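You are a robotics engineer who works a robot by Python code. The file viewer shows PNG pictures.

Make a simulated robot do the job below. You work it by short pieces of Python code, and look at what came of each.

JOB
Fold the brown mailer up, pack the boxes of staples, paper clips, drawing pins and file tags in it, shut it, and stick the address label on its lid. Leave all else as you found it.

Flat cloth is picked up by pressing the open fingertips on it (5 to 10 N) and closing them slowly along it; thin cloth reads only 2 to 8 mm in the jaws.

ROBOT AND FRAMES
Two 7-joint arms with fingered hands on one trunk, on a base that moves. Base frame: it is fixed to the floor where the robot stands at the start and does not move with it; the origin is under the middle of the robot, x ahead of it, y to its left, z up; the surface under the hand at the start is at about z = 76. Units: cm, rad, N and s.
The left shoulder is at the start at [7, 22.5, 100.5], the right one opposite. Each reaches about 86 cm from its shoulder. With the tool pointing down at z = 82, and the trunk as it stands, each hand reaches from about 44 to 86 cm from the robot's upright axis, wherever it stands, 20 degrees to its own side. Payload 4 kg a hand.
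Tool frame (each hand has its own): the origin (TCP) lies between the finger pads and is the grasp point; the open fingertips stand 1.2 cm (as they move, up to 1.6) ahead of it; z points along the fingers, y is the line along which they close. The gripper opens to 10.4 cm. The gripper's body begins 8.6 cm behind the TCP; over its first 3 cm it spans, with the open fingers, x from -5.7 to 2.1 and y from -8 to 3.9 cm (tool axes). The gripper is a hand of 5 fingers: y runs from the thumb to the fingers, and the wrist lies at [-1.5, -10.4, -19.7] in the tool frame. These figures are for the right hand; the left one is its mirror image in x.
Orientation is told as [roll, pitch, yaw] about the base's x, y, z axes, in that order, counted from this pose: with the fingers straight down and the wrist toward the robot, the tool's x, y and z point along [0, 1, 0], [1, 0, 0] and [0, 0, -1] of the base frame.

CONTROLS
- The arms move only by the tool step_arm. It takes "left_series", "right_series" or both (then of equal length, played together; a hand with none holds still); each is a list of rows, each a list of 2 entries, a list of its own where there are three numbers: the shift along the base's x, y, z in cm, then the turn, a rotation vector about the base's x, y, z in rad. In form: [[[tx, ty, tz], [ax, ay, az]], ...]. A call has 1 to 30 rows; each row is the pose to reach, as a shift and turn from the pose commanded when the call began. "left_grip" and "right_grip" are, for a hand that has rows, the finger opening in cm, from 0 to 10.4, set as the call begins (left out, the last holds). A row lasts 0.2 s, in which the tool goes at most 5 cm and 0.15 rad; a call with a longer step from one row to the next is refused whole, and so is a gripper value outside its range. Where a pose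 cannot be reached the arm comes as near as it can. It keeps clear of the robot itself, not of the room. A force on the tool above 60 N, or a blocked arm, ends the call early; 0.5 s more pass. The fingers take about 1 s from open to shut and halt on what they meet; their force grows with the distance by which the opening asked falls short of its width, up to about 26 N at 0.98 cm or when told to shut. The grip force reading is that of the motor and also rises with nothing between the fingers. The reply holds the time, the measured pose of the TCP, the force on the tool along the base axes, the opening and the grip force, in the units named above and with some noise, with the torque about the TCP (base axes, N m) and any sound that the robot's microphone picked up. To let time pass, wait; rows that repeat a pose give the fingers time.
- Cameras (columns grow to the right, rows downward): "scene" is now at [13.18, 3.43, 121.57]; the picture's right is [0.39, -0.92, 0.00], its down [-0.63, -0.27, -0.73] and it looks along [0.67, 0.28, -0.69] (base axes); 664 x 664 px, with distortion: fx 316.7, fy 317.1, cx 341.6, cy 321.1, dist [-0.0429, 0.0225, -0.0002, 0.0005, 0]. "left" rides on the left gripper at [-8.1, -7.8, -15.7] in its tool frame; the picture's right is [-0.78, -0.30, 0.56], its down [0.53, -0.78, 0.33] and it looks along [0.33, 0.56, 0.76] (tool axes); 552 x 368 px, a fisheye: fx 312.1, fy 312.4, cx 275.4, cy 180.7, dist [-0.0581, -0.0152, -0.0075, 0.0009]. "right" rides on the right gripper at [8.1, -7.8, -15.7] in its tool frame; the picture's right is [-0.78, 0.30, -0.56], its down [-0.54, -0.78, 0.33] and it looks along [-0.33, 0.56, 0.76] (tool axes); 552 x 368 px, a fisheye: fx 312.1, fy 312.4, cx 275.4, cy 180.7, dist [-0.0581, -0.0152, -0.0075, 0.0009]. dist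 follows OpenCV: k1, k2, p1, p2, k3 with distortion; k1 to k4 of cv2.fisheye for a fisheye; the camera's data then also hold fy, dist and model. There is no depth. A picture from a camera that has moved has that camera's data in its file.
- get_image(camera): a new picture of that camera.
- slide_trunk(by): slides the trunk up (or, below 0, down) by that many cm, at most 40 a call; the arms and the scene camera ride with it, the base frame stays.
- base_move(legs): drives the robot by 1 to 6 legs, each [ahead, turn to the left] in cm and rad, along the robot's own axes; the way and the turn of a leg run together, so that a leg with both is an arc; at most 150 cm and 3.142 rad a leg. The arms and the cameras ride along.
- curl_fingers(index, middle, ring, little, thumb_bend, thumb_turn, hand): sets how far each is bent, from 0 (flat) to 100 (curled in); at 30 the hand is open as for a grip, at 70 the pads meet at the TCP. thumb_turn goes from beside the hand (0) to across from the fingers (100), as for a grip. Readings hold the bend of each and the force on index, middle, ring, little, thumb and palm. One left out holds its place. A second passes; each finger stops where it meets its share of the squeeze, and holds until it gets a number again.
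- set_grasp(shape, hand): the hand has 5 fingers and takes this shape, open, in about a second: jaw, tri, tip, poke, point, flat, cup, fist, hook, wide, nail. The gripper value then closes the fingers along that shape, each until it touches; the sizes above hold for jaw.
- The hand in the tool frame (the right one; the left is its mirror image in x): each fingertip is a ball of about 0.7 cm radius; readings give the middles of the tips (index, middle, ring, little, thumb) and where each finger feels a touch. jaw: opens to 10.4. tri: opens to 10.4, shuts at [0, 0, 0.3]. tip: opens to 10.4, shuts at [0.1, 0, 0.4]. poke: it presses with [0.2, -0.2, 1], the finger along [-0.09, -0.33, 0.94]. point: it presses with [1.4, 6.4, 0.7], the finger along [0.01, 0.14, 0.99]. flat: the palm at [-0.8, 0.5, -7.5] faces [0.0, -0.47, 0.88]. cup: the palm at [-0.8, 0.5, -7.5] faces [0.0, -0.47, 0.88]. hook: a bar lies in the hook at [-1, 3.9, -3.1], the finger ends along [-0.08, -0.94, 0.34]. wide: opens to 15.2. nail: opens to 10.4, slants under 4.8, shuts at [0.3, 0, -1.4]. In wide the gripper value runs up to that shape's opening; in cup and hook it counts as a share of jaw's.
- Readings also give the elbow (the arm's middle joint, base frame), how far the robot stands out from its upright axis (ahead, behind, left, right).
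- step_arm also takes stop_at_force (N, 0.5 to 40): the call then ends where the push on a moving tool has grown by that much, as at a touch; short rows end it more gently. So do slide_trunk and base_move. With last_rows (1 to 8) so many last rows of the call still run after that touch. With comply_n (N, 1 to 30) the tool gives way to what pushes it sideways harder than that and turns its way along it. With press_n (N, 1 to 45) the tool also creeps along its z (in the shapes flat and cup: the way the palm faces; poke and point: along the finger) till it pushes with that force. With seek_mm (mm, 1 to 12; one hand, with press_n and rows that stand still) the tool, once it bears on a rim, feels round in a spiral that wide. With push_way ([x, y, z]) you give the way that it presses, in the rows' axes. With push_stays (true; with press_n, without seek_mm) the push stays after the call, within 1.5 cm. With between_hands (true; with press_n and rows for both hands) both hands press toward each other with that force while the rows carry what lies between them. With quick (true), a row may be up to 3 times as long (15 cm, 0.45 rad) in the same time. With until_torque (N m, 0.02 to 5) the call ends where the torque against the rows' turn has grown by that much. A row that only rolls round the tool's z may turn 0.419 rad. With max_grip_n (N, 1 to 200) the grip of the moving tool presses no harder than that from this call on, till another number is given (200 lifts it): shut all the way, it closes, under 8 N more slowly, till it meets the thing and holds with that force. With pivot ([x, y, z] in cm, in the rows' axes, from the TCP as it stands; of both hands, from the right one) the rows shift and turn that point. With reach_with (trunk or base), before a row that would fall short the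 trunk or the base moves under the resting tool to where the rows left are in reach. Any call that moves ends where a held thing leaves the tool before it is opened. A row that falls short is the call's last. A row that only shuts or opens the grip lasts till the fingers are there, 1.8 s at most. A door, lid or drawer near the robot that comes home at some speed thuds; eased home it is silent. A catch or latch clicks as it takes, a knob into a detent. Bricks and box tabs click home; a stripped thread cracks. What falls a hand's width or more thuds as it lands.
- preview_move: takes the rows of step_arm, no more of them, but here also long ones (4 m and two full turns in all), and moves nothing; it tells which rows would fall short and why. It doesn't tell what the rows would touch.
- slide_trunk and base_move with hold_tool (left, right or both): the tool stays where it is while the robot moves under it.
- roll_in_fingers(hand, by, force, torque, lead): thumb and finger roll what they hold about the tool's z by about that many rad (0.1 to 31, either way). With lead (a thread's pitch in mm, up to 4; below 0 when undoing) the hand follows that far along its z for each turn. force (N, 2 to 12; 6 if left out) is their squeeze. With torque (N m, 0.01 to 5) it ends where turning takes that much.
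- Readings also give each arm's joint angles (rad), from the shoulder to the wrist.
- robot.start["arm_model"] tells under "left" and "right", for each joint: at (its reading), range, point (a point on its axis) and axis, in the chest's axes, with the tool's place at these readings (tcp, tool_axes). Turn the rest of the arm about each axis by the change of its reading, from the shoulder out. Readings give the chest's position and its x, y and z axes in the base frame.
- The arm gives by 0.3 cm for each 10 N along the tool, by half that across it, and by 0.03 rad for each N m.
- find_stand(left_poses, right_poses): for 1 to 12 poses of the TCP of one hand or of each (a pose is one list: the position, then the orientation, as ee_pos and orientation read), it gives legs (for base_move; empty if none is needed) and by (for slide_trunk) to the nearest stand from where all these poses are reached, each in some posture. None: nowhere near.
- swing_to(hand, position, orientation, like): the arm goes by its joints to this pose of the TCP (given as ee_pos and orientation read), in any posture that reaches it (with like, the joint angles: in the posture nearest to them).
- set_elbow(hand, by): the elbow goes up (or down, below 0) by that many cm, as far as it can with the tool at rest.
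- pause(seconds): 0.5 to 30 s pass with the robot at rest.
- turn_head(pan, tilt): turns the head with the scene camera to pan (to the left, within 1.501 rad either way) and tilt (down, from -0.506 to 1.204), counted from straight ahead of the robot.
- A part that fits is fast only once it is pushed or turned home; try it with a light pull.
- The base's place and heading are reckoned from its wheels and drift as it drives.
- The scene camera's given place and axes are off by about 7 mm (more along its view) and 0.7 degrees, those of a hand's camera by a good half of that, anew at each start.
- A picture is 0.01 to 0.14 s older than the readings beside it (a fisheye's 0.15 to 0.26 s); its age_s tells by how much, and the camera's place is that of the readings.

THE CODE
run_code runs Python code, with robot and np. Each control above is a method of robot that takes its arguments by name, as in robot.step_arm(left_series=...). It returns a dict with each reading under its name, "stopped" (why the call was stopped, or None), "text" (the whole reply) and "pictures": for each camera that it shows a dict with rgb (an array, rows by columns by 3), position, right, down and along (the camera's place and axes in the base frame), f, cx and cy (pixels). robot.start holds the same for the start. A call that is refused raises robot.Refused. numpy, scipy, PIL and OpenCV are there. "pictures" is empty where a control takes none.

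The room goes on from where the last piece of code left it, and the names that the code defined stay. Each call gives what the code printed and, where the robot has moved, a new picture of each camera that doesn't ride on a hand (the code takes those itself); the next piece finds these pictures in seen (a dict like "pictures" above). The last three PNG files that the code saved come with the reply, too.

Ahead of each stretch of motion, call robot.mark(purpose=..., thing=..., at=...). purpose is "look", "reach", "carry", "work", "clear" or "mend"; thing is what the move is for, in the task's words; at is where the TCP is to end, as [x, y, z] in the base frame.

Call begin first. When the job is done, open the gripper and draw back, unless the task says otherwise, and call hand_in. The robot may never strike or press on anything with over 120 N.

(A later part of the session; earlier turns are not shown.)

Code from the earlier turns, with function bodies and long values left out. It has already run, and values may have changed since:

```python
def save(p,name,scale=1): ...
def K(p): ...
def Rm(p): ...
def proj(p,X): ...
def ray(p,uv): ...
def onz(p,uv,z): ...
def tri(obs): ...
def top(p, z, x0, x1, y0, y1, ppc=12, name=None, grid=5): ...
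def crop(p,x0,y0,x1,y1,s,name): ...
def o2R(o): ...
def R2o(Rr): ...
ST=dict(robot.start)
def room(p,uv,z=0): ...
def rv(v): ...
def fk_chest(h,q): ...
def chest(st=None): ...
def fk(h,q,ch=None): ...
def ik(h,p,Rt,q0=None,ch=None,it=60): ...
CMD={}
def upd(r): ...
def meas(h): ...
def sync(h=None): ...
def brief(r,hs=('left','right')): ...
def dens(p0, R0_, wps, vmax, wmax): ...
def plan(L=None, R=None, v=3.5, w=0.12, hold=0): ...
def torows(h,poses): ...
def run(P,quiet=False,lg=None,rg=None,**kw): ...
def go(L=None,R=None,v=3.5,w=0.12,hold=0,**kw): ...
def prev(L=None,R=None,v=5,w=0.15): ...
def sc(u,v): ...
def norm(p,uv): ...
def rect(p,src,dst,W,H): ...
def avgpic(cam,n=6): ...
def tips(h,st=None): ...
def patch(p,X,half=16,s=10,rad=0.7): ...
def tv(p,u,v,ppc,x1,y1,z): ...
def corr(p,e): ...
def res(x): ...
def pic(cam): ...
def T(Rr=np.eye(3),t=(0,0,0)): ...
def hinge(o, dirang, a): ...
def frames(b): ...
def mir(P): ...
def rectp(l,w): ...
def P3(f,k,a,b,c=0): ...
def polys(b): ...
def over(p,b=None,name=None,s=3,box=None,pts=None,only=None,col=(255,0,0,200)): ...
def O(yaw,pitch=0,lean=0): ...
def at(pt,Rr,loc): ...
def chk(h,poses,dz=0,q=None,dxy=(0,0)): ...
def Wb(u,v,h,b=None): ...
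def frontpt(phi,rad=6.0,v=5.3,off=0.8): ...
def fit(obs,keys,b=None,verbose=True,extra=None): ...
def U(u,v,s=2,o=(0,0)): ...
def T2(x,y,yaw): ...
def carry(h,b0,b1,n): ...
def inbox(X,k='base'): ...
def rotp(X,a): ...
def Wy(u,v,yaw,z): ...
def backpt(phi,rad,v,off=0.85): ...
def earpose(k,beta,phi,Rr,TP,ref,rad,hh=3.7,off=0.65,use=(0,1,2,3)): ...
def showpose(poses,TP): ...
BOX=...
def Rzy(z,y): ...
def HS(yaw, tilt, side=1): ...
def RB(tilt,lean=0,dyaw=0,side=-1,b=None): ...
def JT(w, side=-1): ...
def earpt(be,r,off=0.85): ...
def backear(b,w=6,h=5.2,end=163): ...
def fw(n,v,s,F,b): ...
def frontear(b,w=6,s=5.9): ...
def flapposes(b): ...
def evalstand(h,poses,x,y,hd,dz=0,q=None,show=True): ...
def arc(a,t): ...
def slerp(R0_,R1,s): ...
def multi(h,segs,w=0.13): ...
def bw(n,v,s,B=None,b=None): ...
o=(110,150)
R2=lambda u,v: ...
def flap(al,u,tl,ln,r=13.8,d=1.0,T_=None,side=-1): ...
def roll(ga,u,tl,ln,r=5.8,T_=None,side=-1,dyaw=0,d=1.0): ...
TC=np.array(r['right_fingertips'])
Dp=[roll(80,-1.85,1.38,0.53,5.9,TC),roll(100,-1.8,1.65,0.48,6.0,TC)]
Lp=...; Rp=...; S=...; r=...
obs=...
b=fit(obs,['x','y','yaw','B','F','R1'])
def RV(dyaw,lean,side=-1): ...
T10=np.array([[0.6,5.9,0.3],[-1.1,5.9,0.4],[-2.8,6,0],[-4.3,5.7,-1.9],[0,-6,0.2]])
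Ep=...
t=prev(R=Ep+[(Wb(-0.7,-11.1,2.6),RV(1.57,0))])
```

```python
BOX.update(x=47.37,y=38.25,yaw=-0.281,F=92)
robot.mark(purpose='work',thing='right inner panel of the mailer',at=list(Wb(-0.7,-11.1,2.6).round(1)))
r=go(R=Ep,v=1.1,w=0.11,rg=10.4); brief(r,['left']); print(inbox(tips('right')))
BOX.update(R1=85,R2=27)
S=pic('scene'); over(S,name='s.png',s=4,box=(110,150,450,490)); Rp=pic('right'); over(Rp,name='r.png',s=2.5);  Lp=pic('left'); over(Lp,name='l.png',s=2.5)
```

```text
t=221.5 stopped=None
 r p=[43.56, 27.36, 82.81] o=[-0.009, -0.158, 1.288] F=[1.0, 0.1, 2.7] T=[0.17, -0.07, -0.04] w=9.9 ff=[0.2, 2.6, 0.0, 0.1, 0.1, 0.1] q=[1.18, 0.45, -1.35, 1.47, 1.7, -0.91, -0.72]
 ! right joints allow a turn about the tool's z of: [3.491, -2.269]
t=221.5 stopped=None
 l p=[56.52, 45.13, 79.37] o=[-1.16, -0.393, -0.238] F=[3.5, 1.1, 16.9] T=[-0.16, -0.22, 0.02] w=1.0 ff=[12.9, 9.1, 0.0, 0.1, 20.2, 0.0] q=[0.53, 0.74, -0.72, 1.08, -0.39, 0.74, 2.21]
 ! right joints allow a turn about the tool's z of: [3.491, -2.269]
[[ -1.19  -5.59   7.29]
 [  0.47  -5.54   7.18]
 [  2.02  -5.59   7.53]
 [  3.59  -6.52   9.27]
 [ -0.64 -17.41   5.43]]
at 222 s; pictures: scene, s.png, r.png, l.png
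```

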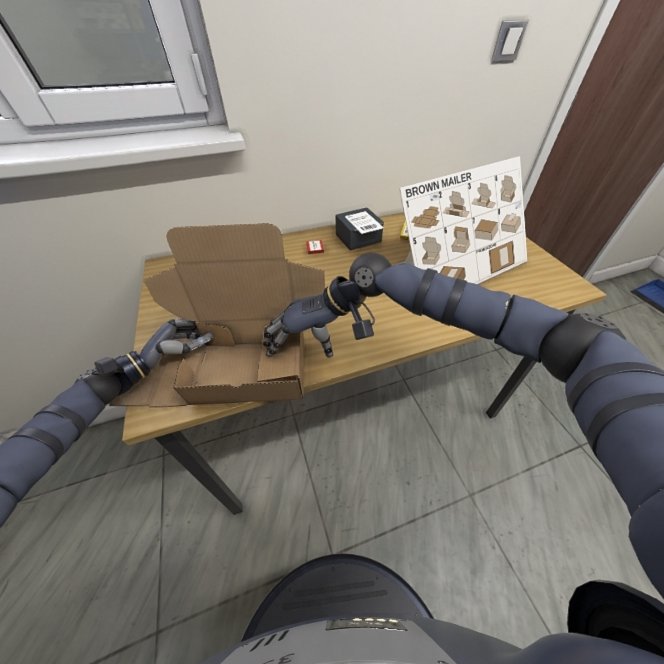

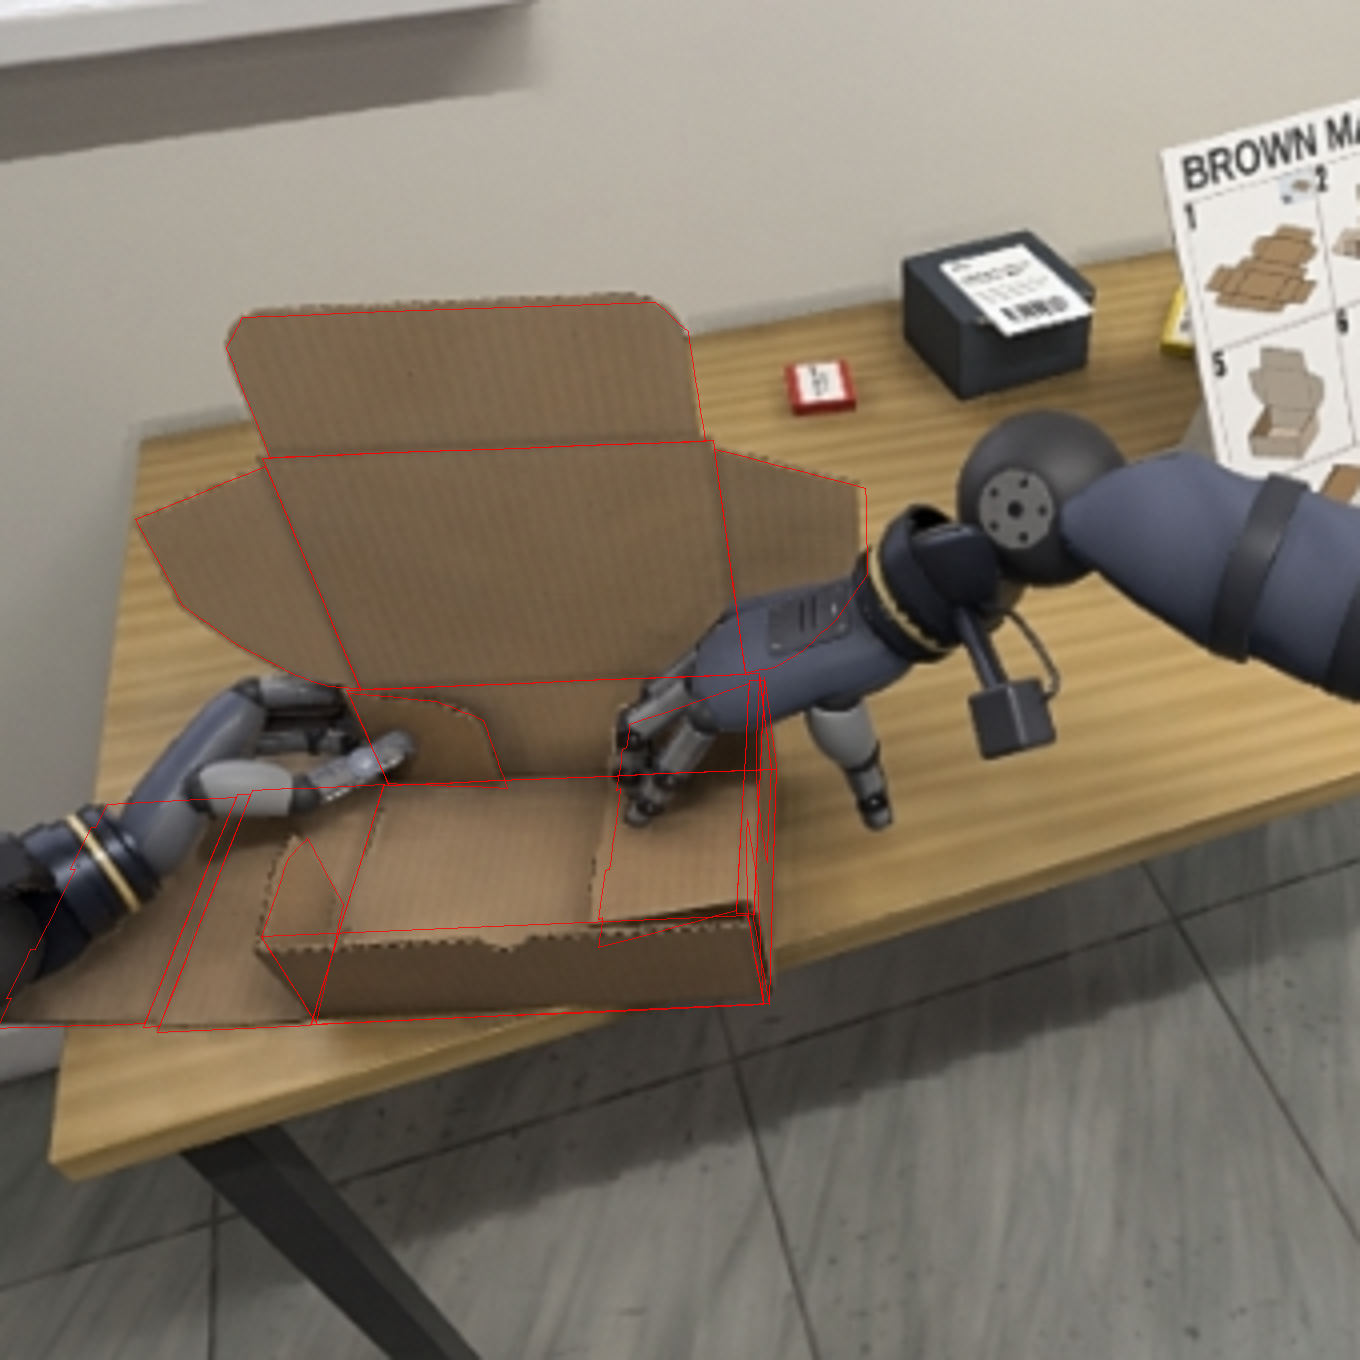

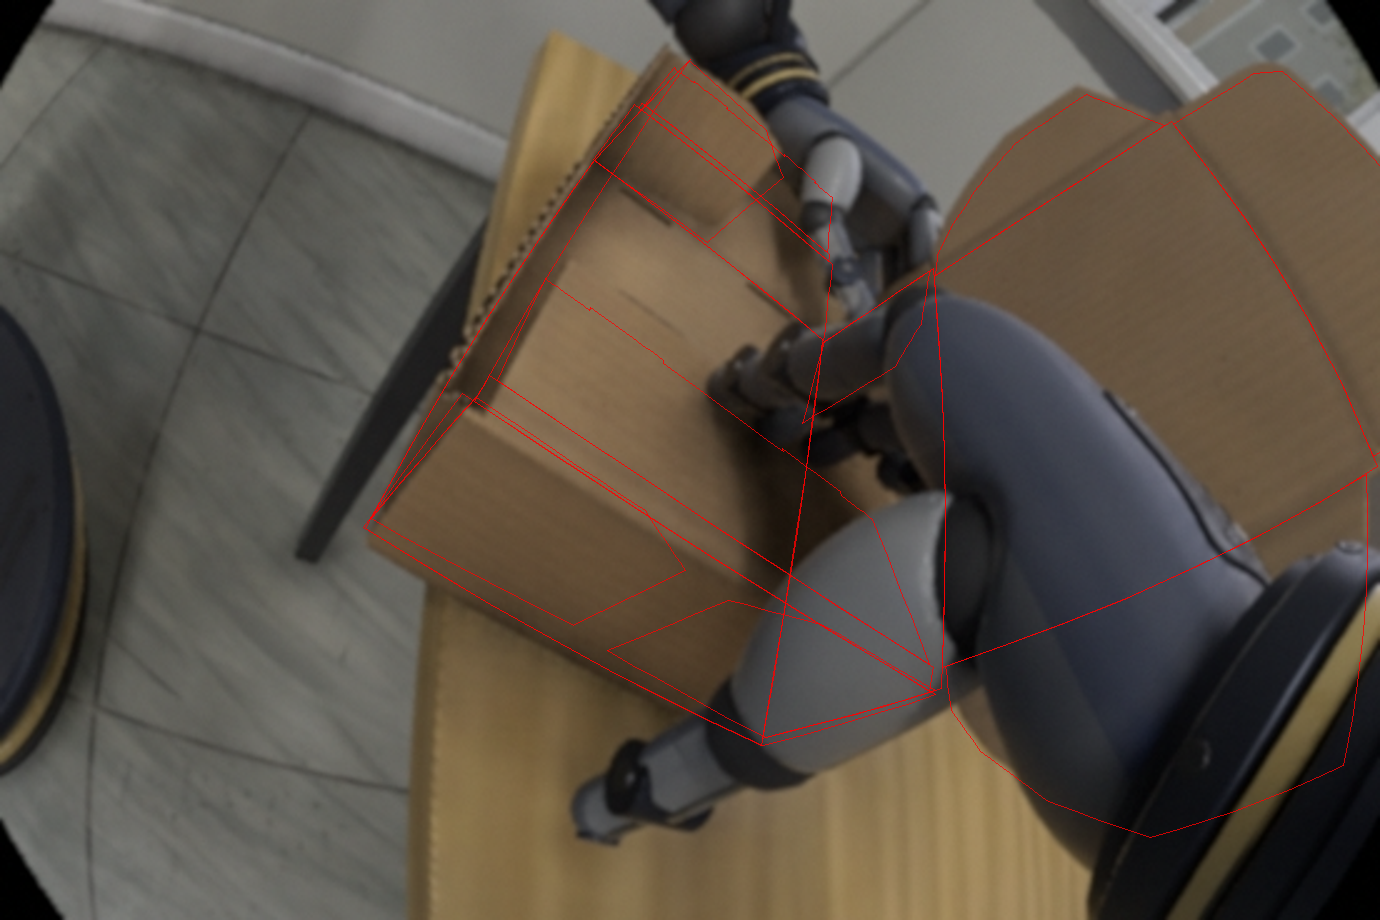

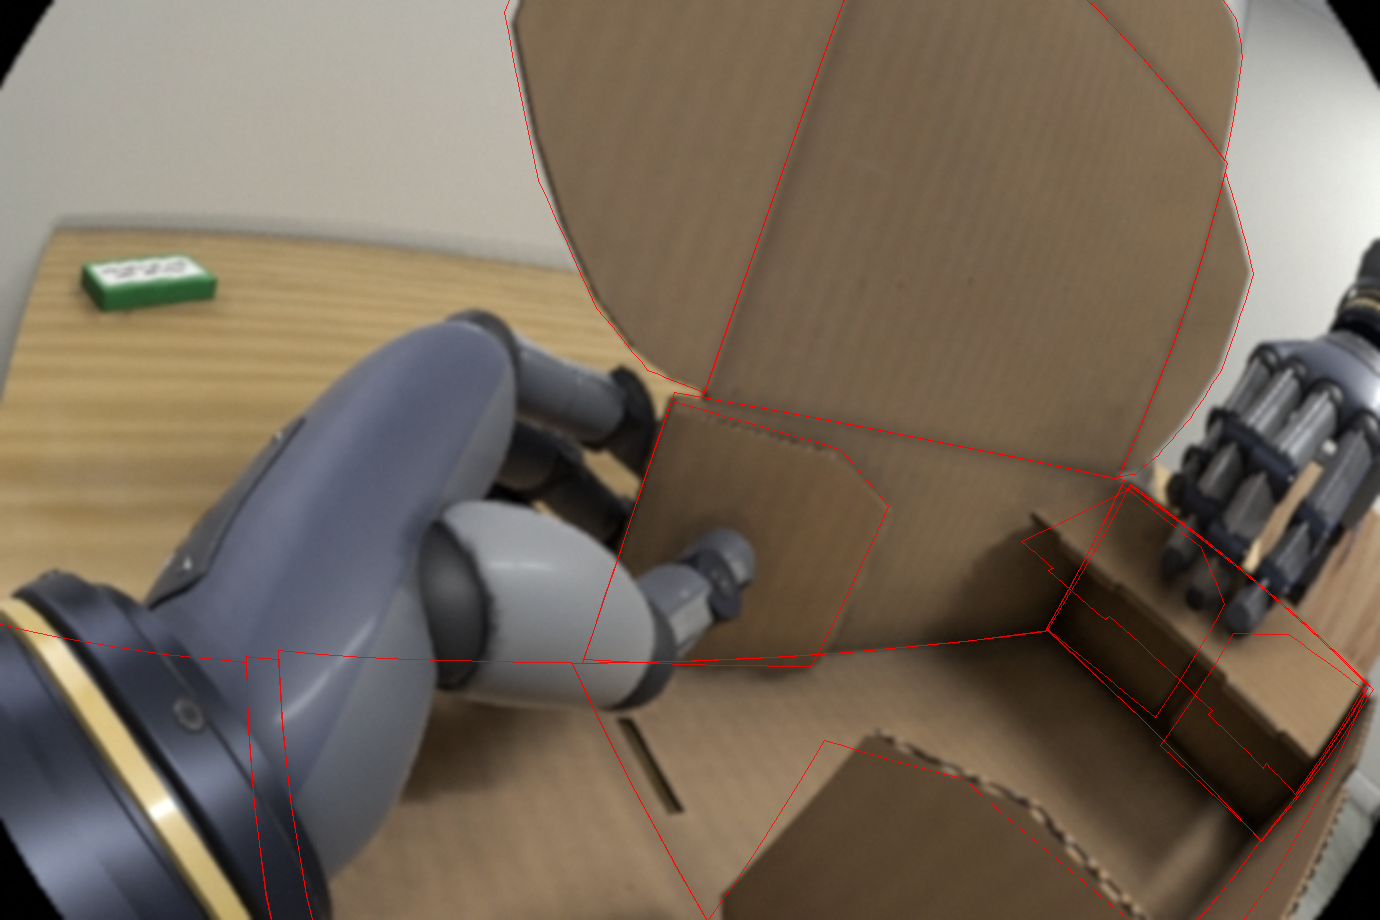

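```python
r=go(R=[(Wb(-0.7,-11.3,4.6),RV(1.57,0.03))],v=0.7); print(inbox(tips('right')))
r=go(R=[(Wb(-0.7,-11.1,2.8),RV(1.57,0.0))],v=0.35,hold=8,rg=0); brief(r,['left']); print(inbox(tips('right')),r['right_grip_force'])
BOX.update(R1=90,R2=90,F=88,eFR=90)
S=pic('scene'); over(S,name='s.png',s=4,box=(110,150,450,490)); Rp=pic('right'); save(Rp,'r.png',2.5);  Lp=pic('left'); save(Lp,'l.png',2.5)
```

```text
t=222.6 stopped=None
 r p=[43.6, 27.66, 81.04] o=[-0.007, -0.037, 1.289] F=[0.5, 1.3, 1.4] T=[0.1, -0.04, -0.01] w=9.9 ff=[0.1, 1.4, 0.0, 0.0, 0.0, 0.1] q=[1.21, 0.39, -1.41, 1.43, 1.62, -0.96, -0.64]
 ! right joints allow a turn about the tool's z of: [3.665, -1.571]
[[ -1.24  -5.25   4.8 ]
 [  0.49  -5.36   4.68]
 [  1.97  -5.23   5.03]
 [  3.55  -5.93   6.87]
 [ -0.68 -17.21   4.38]]
t=225.9 stopped=None
 r p=[43.61, 27.91, 79.3] o=[-0.006, -0.005, 1.289] F=[0.2, 2.2, -0.9] T=[0.05, -0.04, -0.03] w=6.35 ff=[1.6, 0.1, 0.0, 0.1, 0.0, 0.1] q=[1.2, 0.36, -1.43, 1.39, 1.6, -0.96, -0.64]
 ! right joints allow a turn about the tool's z of: [3.491, -1.396]
t=225.9 stopped=None
 l p=[56.75, 45.06, 79.27] o=[-1.156, -0.391, -0.239] F=[5.1, 1.1, 16.0] T=[-0.1, -0.21, 0.01] w=0.97 ff=[11.3, 15.1, 0.0, 0.1, 23.1, 0.1] q=[0.54, 0.74, -0.72, 1.08, -0.39, 0.74, 2.21]
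 ! right joints allow a turn about the tool's z of: [3.491, -1.396]
[[ -1.32  -5.95   2.68]
 [  0.29  -5.74   2.79]
 [  2.01  -5.87   3.03]
 [  3.49  -6.04   4.77]
 [ -0.72 -13.03   2.92]] 5.0
at 227 s; pictures: scene, s.png, r.png, l.png
```

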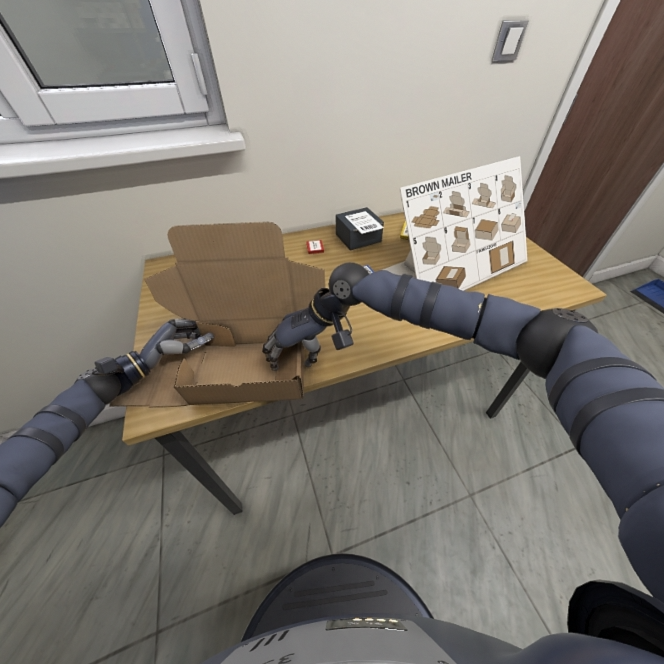

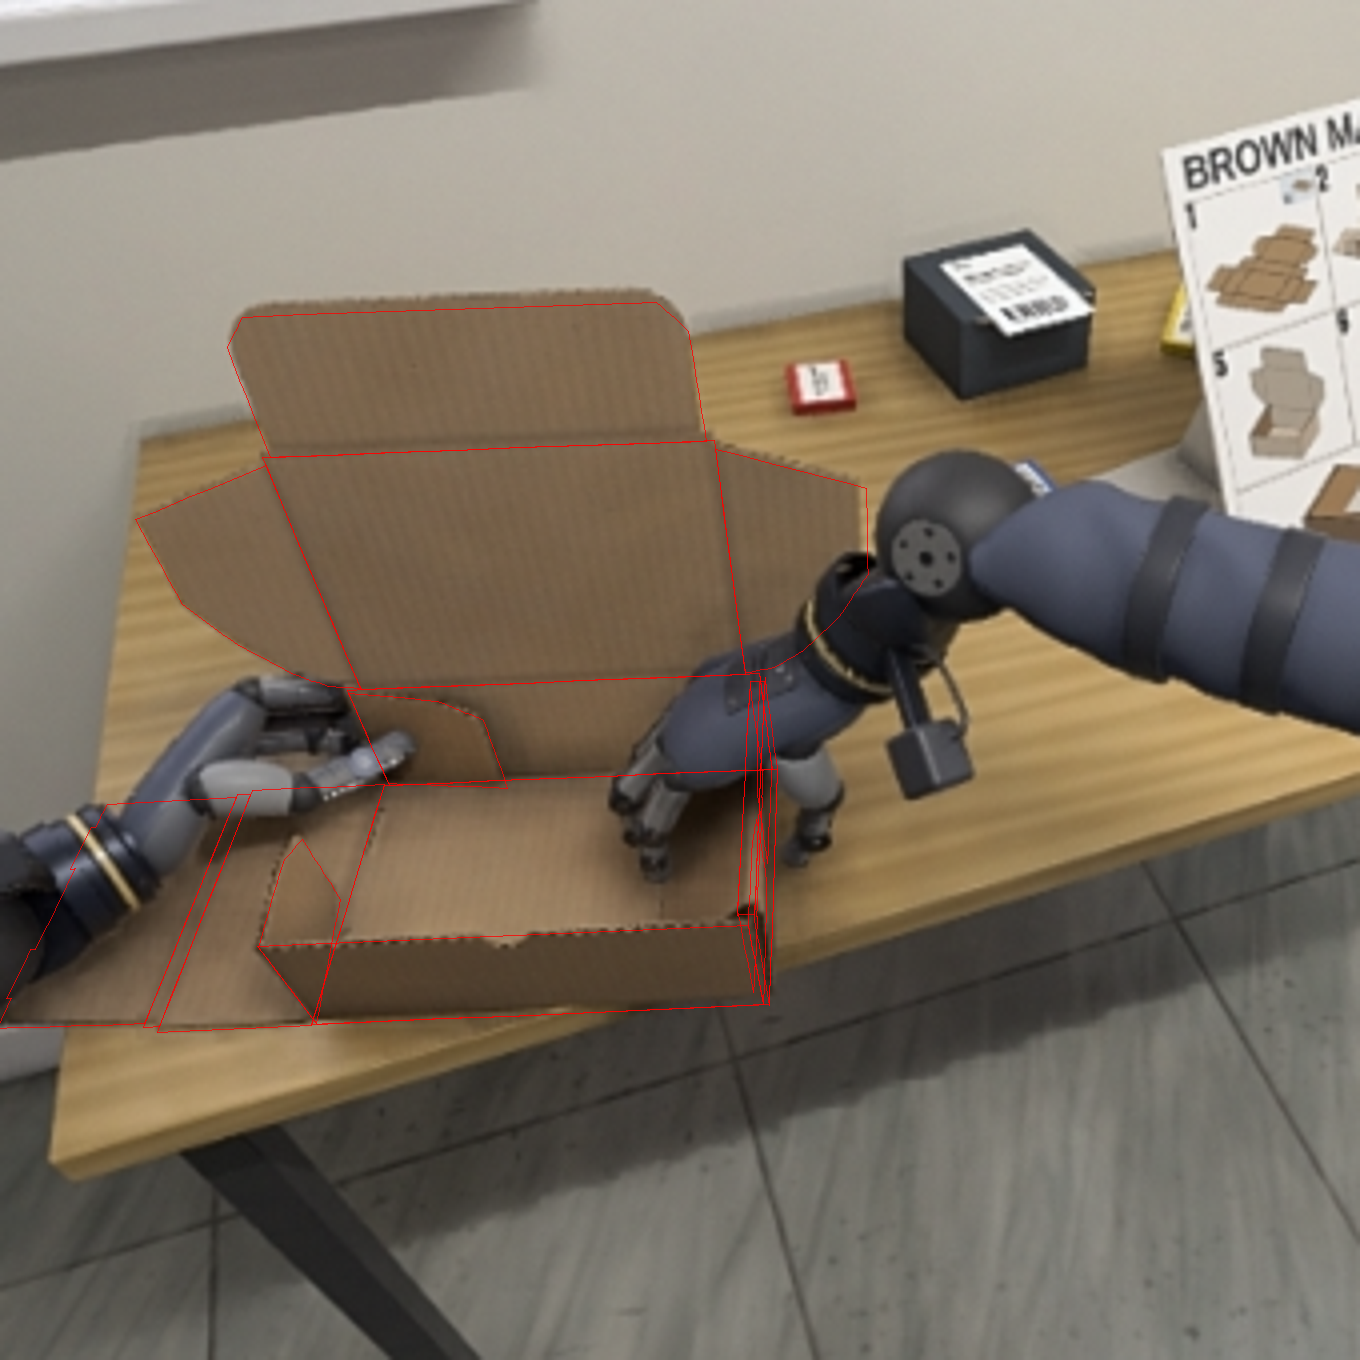

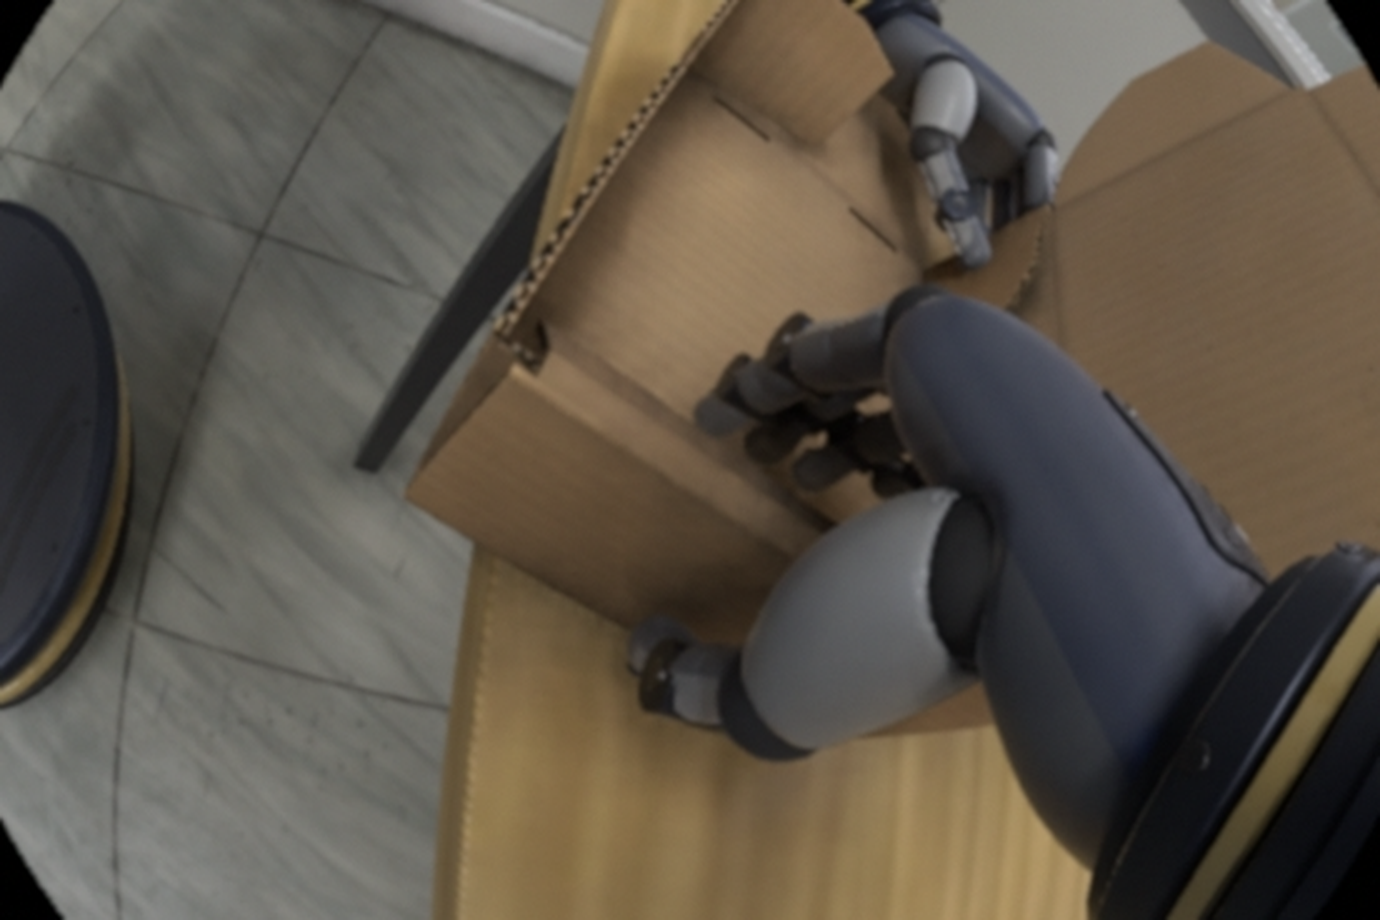

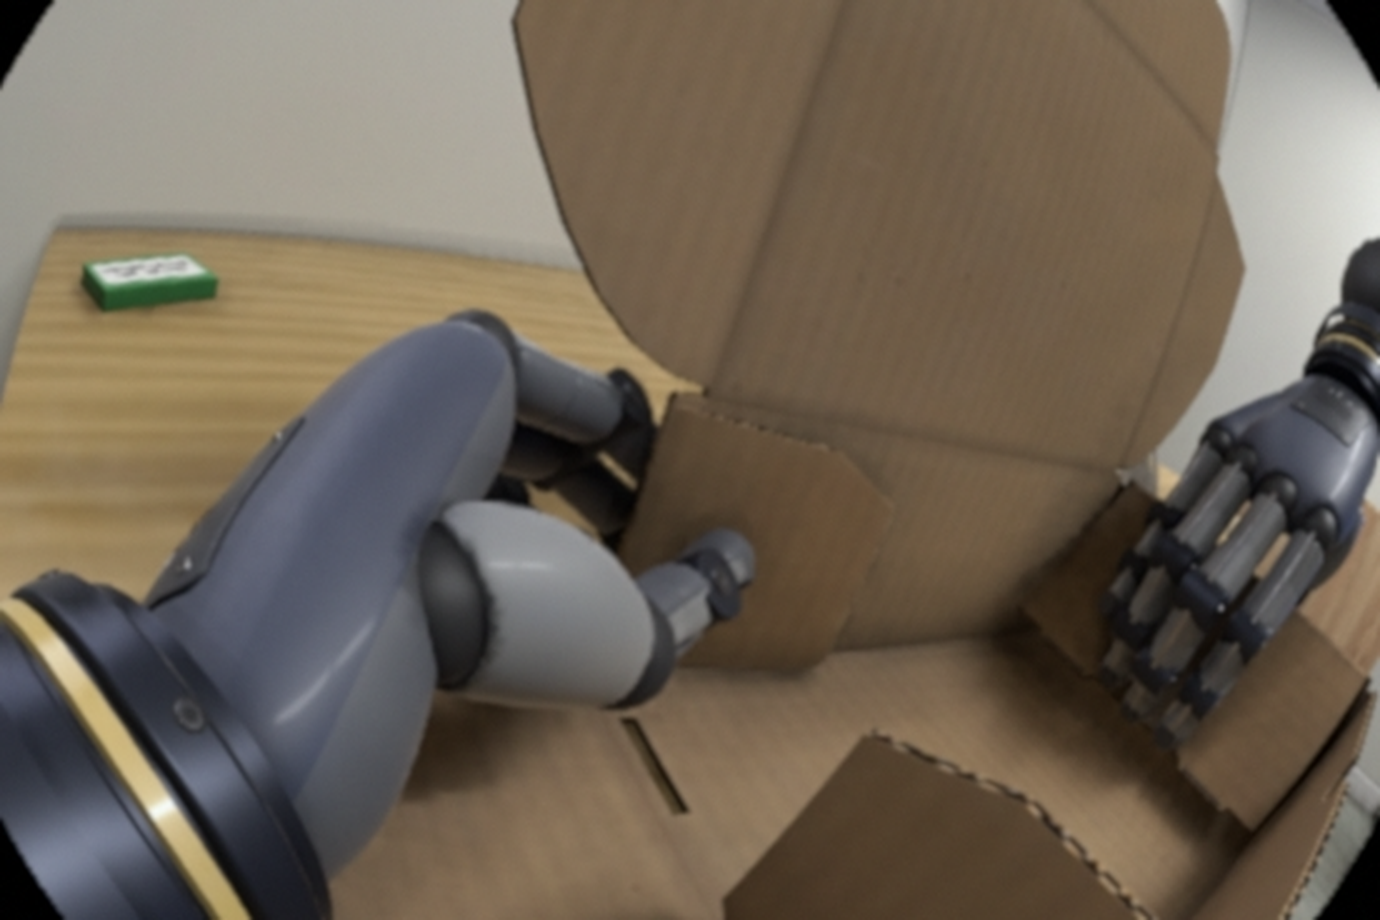

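```python
r=upd(robot.pause(seconds=1.5)); brief(r); print(inbox(tips('right')),r['right_grip_force']); print(r['text'][-400:])
S=pic('scene'); over(S,name='s.png',s=4,box=(110,150,450,490)); Rp=pic('right'); save(Rp,'r.png',2.5);  Lp=pic('left'); save(Lp,'l.png',2.5)
```

```text
t=230.9 stopped=None
 l p=[56.74, 45.05, 79.26] o=[-1.154, -0.39, -0.238] F=[4.1, 1.1, 16.1] T=[-0.08, -0.18, 0.02] w=0.97 ff=[11.4, 15.3, 0.0, 0.3, 23.6, 0.0] q=[0.54, 0.74, -0.72, 1.08, -0.39, 0.74, 2.21]
 r p=[43.6, 27.89, 79.29] o=[-0.003, -0.005, 1.29] F=[0.2, 2.0, -0.2] T=[0.05, -0.02, -0.01] w=6.2 ff=[1.6, 0.0, 0.0, 0.0, 0.0, 0.0] q=[1.2, 0.36, -1.43, 1.39, 1.6, -0.96, -0.64]
[[ -1.39  -6.05   2.75]
 [  0.44  -5.93   2.63]
 [  2.    -5.89   3.01]
 [  3.45  -6.15   4.6 ]
 [ -0.82 -12.95   2.89]] 5.0
-, -, -]
right_joint angles: [1.199, 0.361, -1.428, 1.386, 1.597, -0.96, -0.639]
right_elbow: [19.32, -2.77, 101.38]
trunk travel left (down, up): [-61.9, 32.1]
robot x, y, heading: [-9.14, 37.03, -0.231]
stands out: [67.3, 27.0, 51.6, 39.5]
chest position: [-9.42, 36.85, 112.56]
chest axes: [[0.9734, -0.229, 0.0013], [0.229, 0.9734, 0.0001], [-0.0013, 0.0002, 1.0]]
head pan, tilt: [-0.098, 0.801]
at 232 s; pictures: scene, s.png, r.png, l.png
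```

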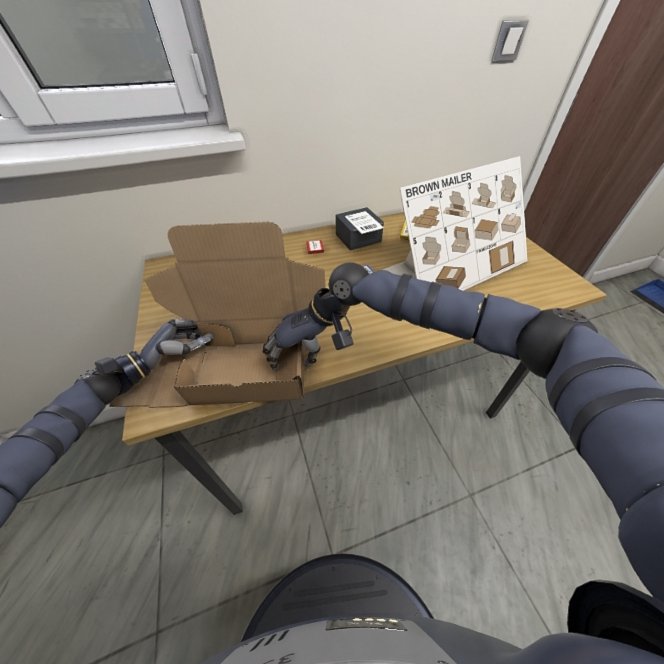

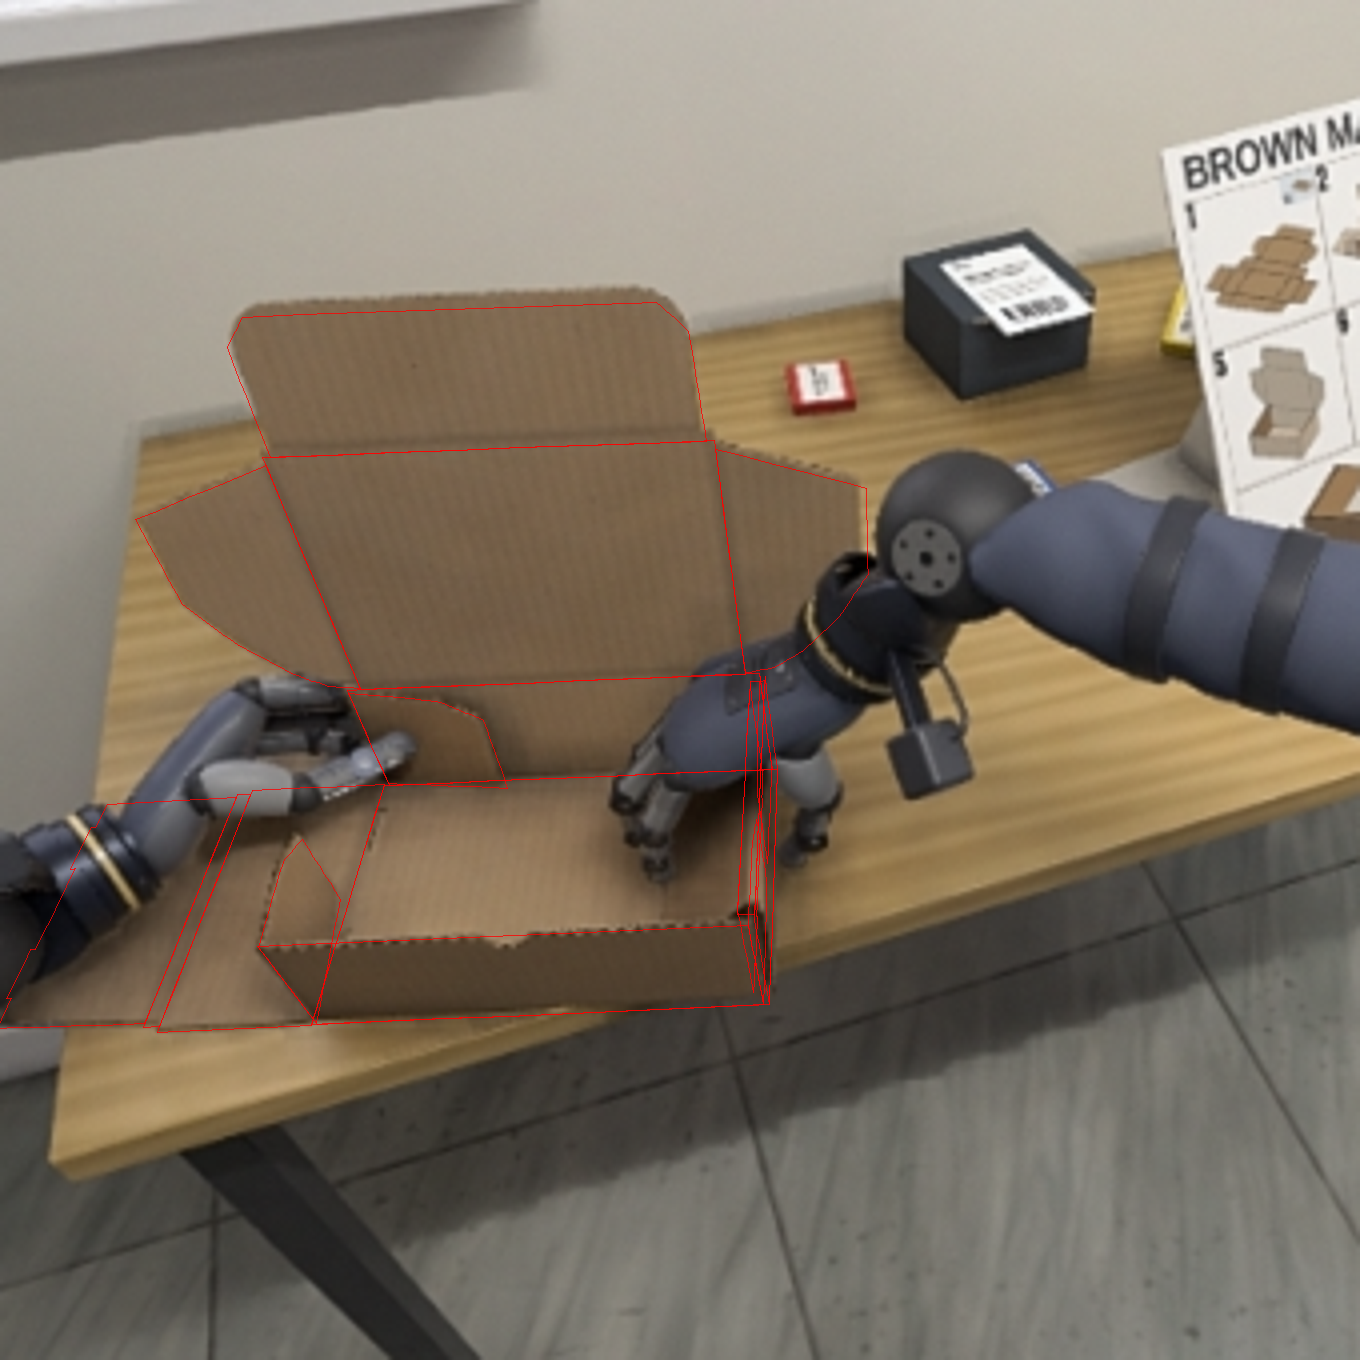

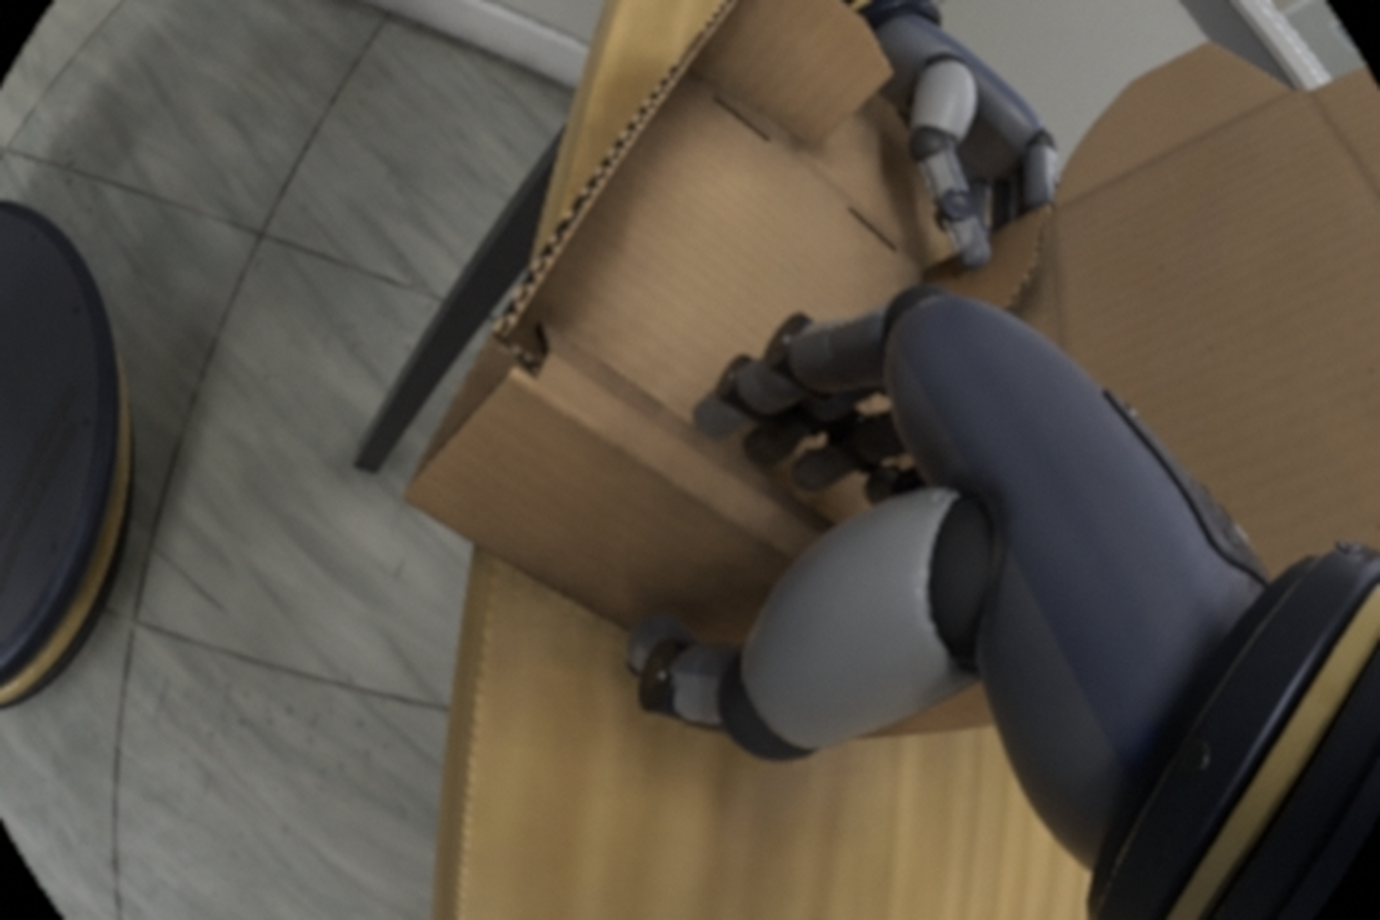

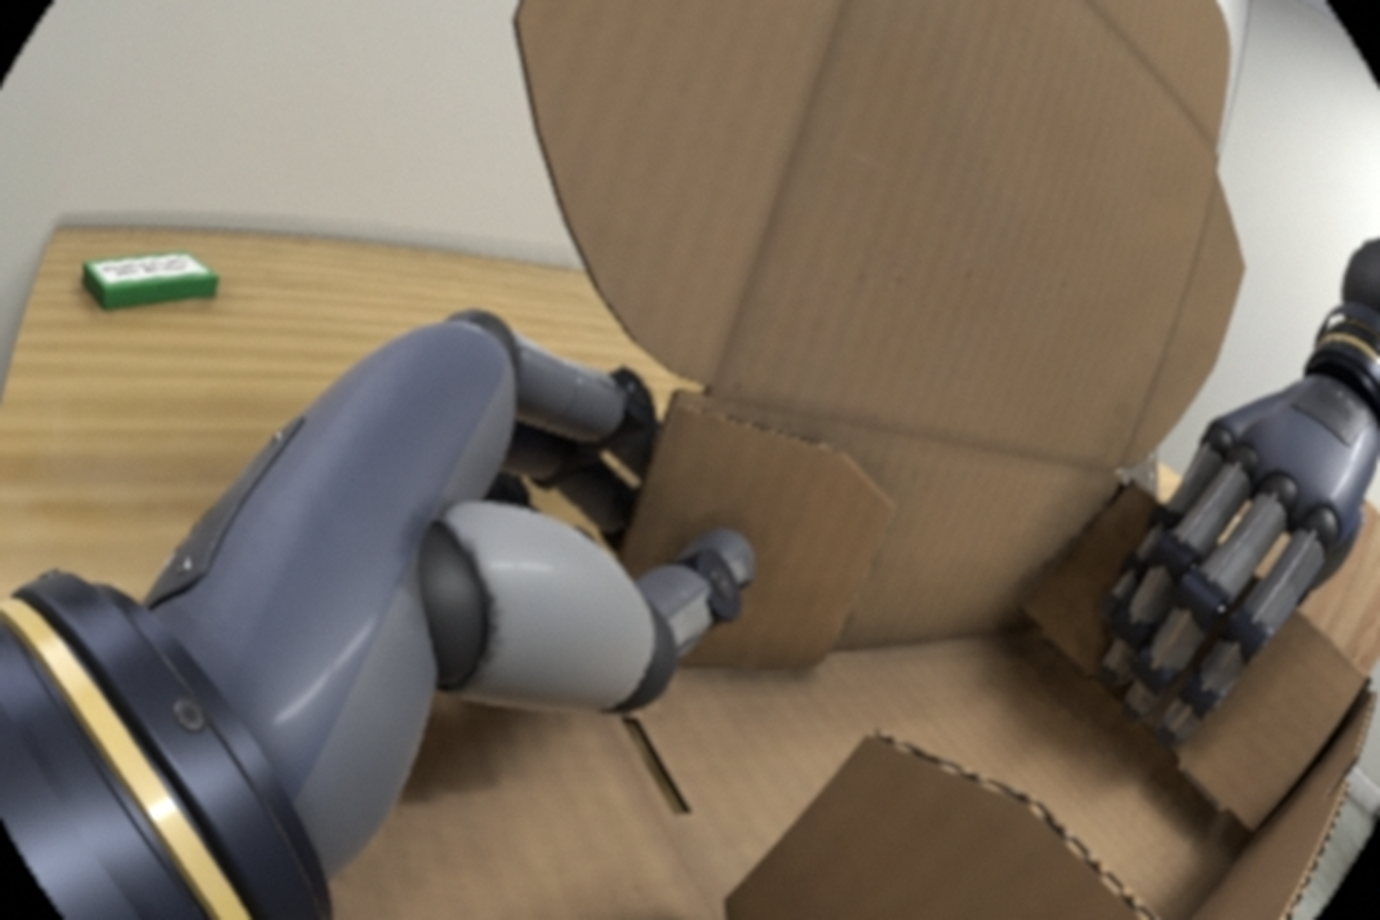

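```python
print(ST['right_bend'])
r=upd(robot.curl_fingers(index=72,middle=72,ring=72,little=68,hand='right')); brief(r); print(inbox(tips('right')),r['right_grip_force'],r['right_bend'])
S=pic('scene'); over(S,name='s.png',s=4,box=(110,150,450,490)); Rp=pic('right'); save(Rp,'r.png',2.5);  Lp=pic('left'); save(Lp,'l.png',2.5)
```

```text
[37.0, 36.0, 37.0, 39.0, 60.0, 100.0]
t=233.6 stopped=None
 l p=[56.54, 45.14, 79.18] o=[-1.157, -0.392, -0.243] F=[2.5, -1.3, 16.6] T=[-0.04, -0.2, 0.06] w=0.96 ff=[11.7, 12.7, 0.0, 1.0, 22.7, 0.1] q=[0.53, 0.74, -0.72, 1.09, -0.39, 0.73, 2.21]
 r p=[43.73, 28.01, 79.24] o=[-0.002, -0.004, 1.292] F=[3.1, 5.1, -0.1] T=[0.0, 0.03, 0.15] w=3.65 ff=[0.0, 4.6, 2.1, 0.1, 1.7, 0.0] q=[1.2, 0.36, -1.43, 1.38, 1.6, -0.96, -0.64]
[[ -1.23  -7.6    2.52]
 [  0.28  -9.14   2.63]
 [  2.32  -9.19   3.16]
 [  4.1   -8.16   3.88]
 [ -0.72 -12.8    2.84]] 4.5 [50.0, 62.0, 64.0, 53.0, 60.0, 100.0]
at 234 s; pictures: scene, s.png, r.png, l.png
```

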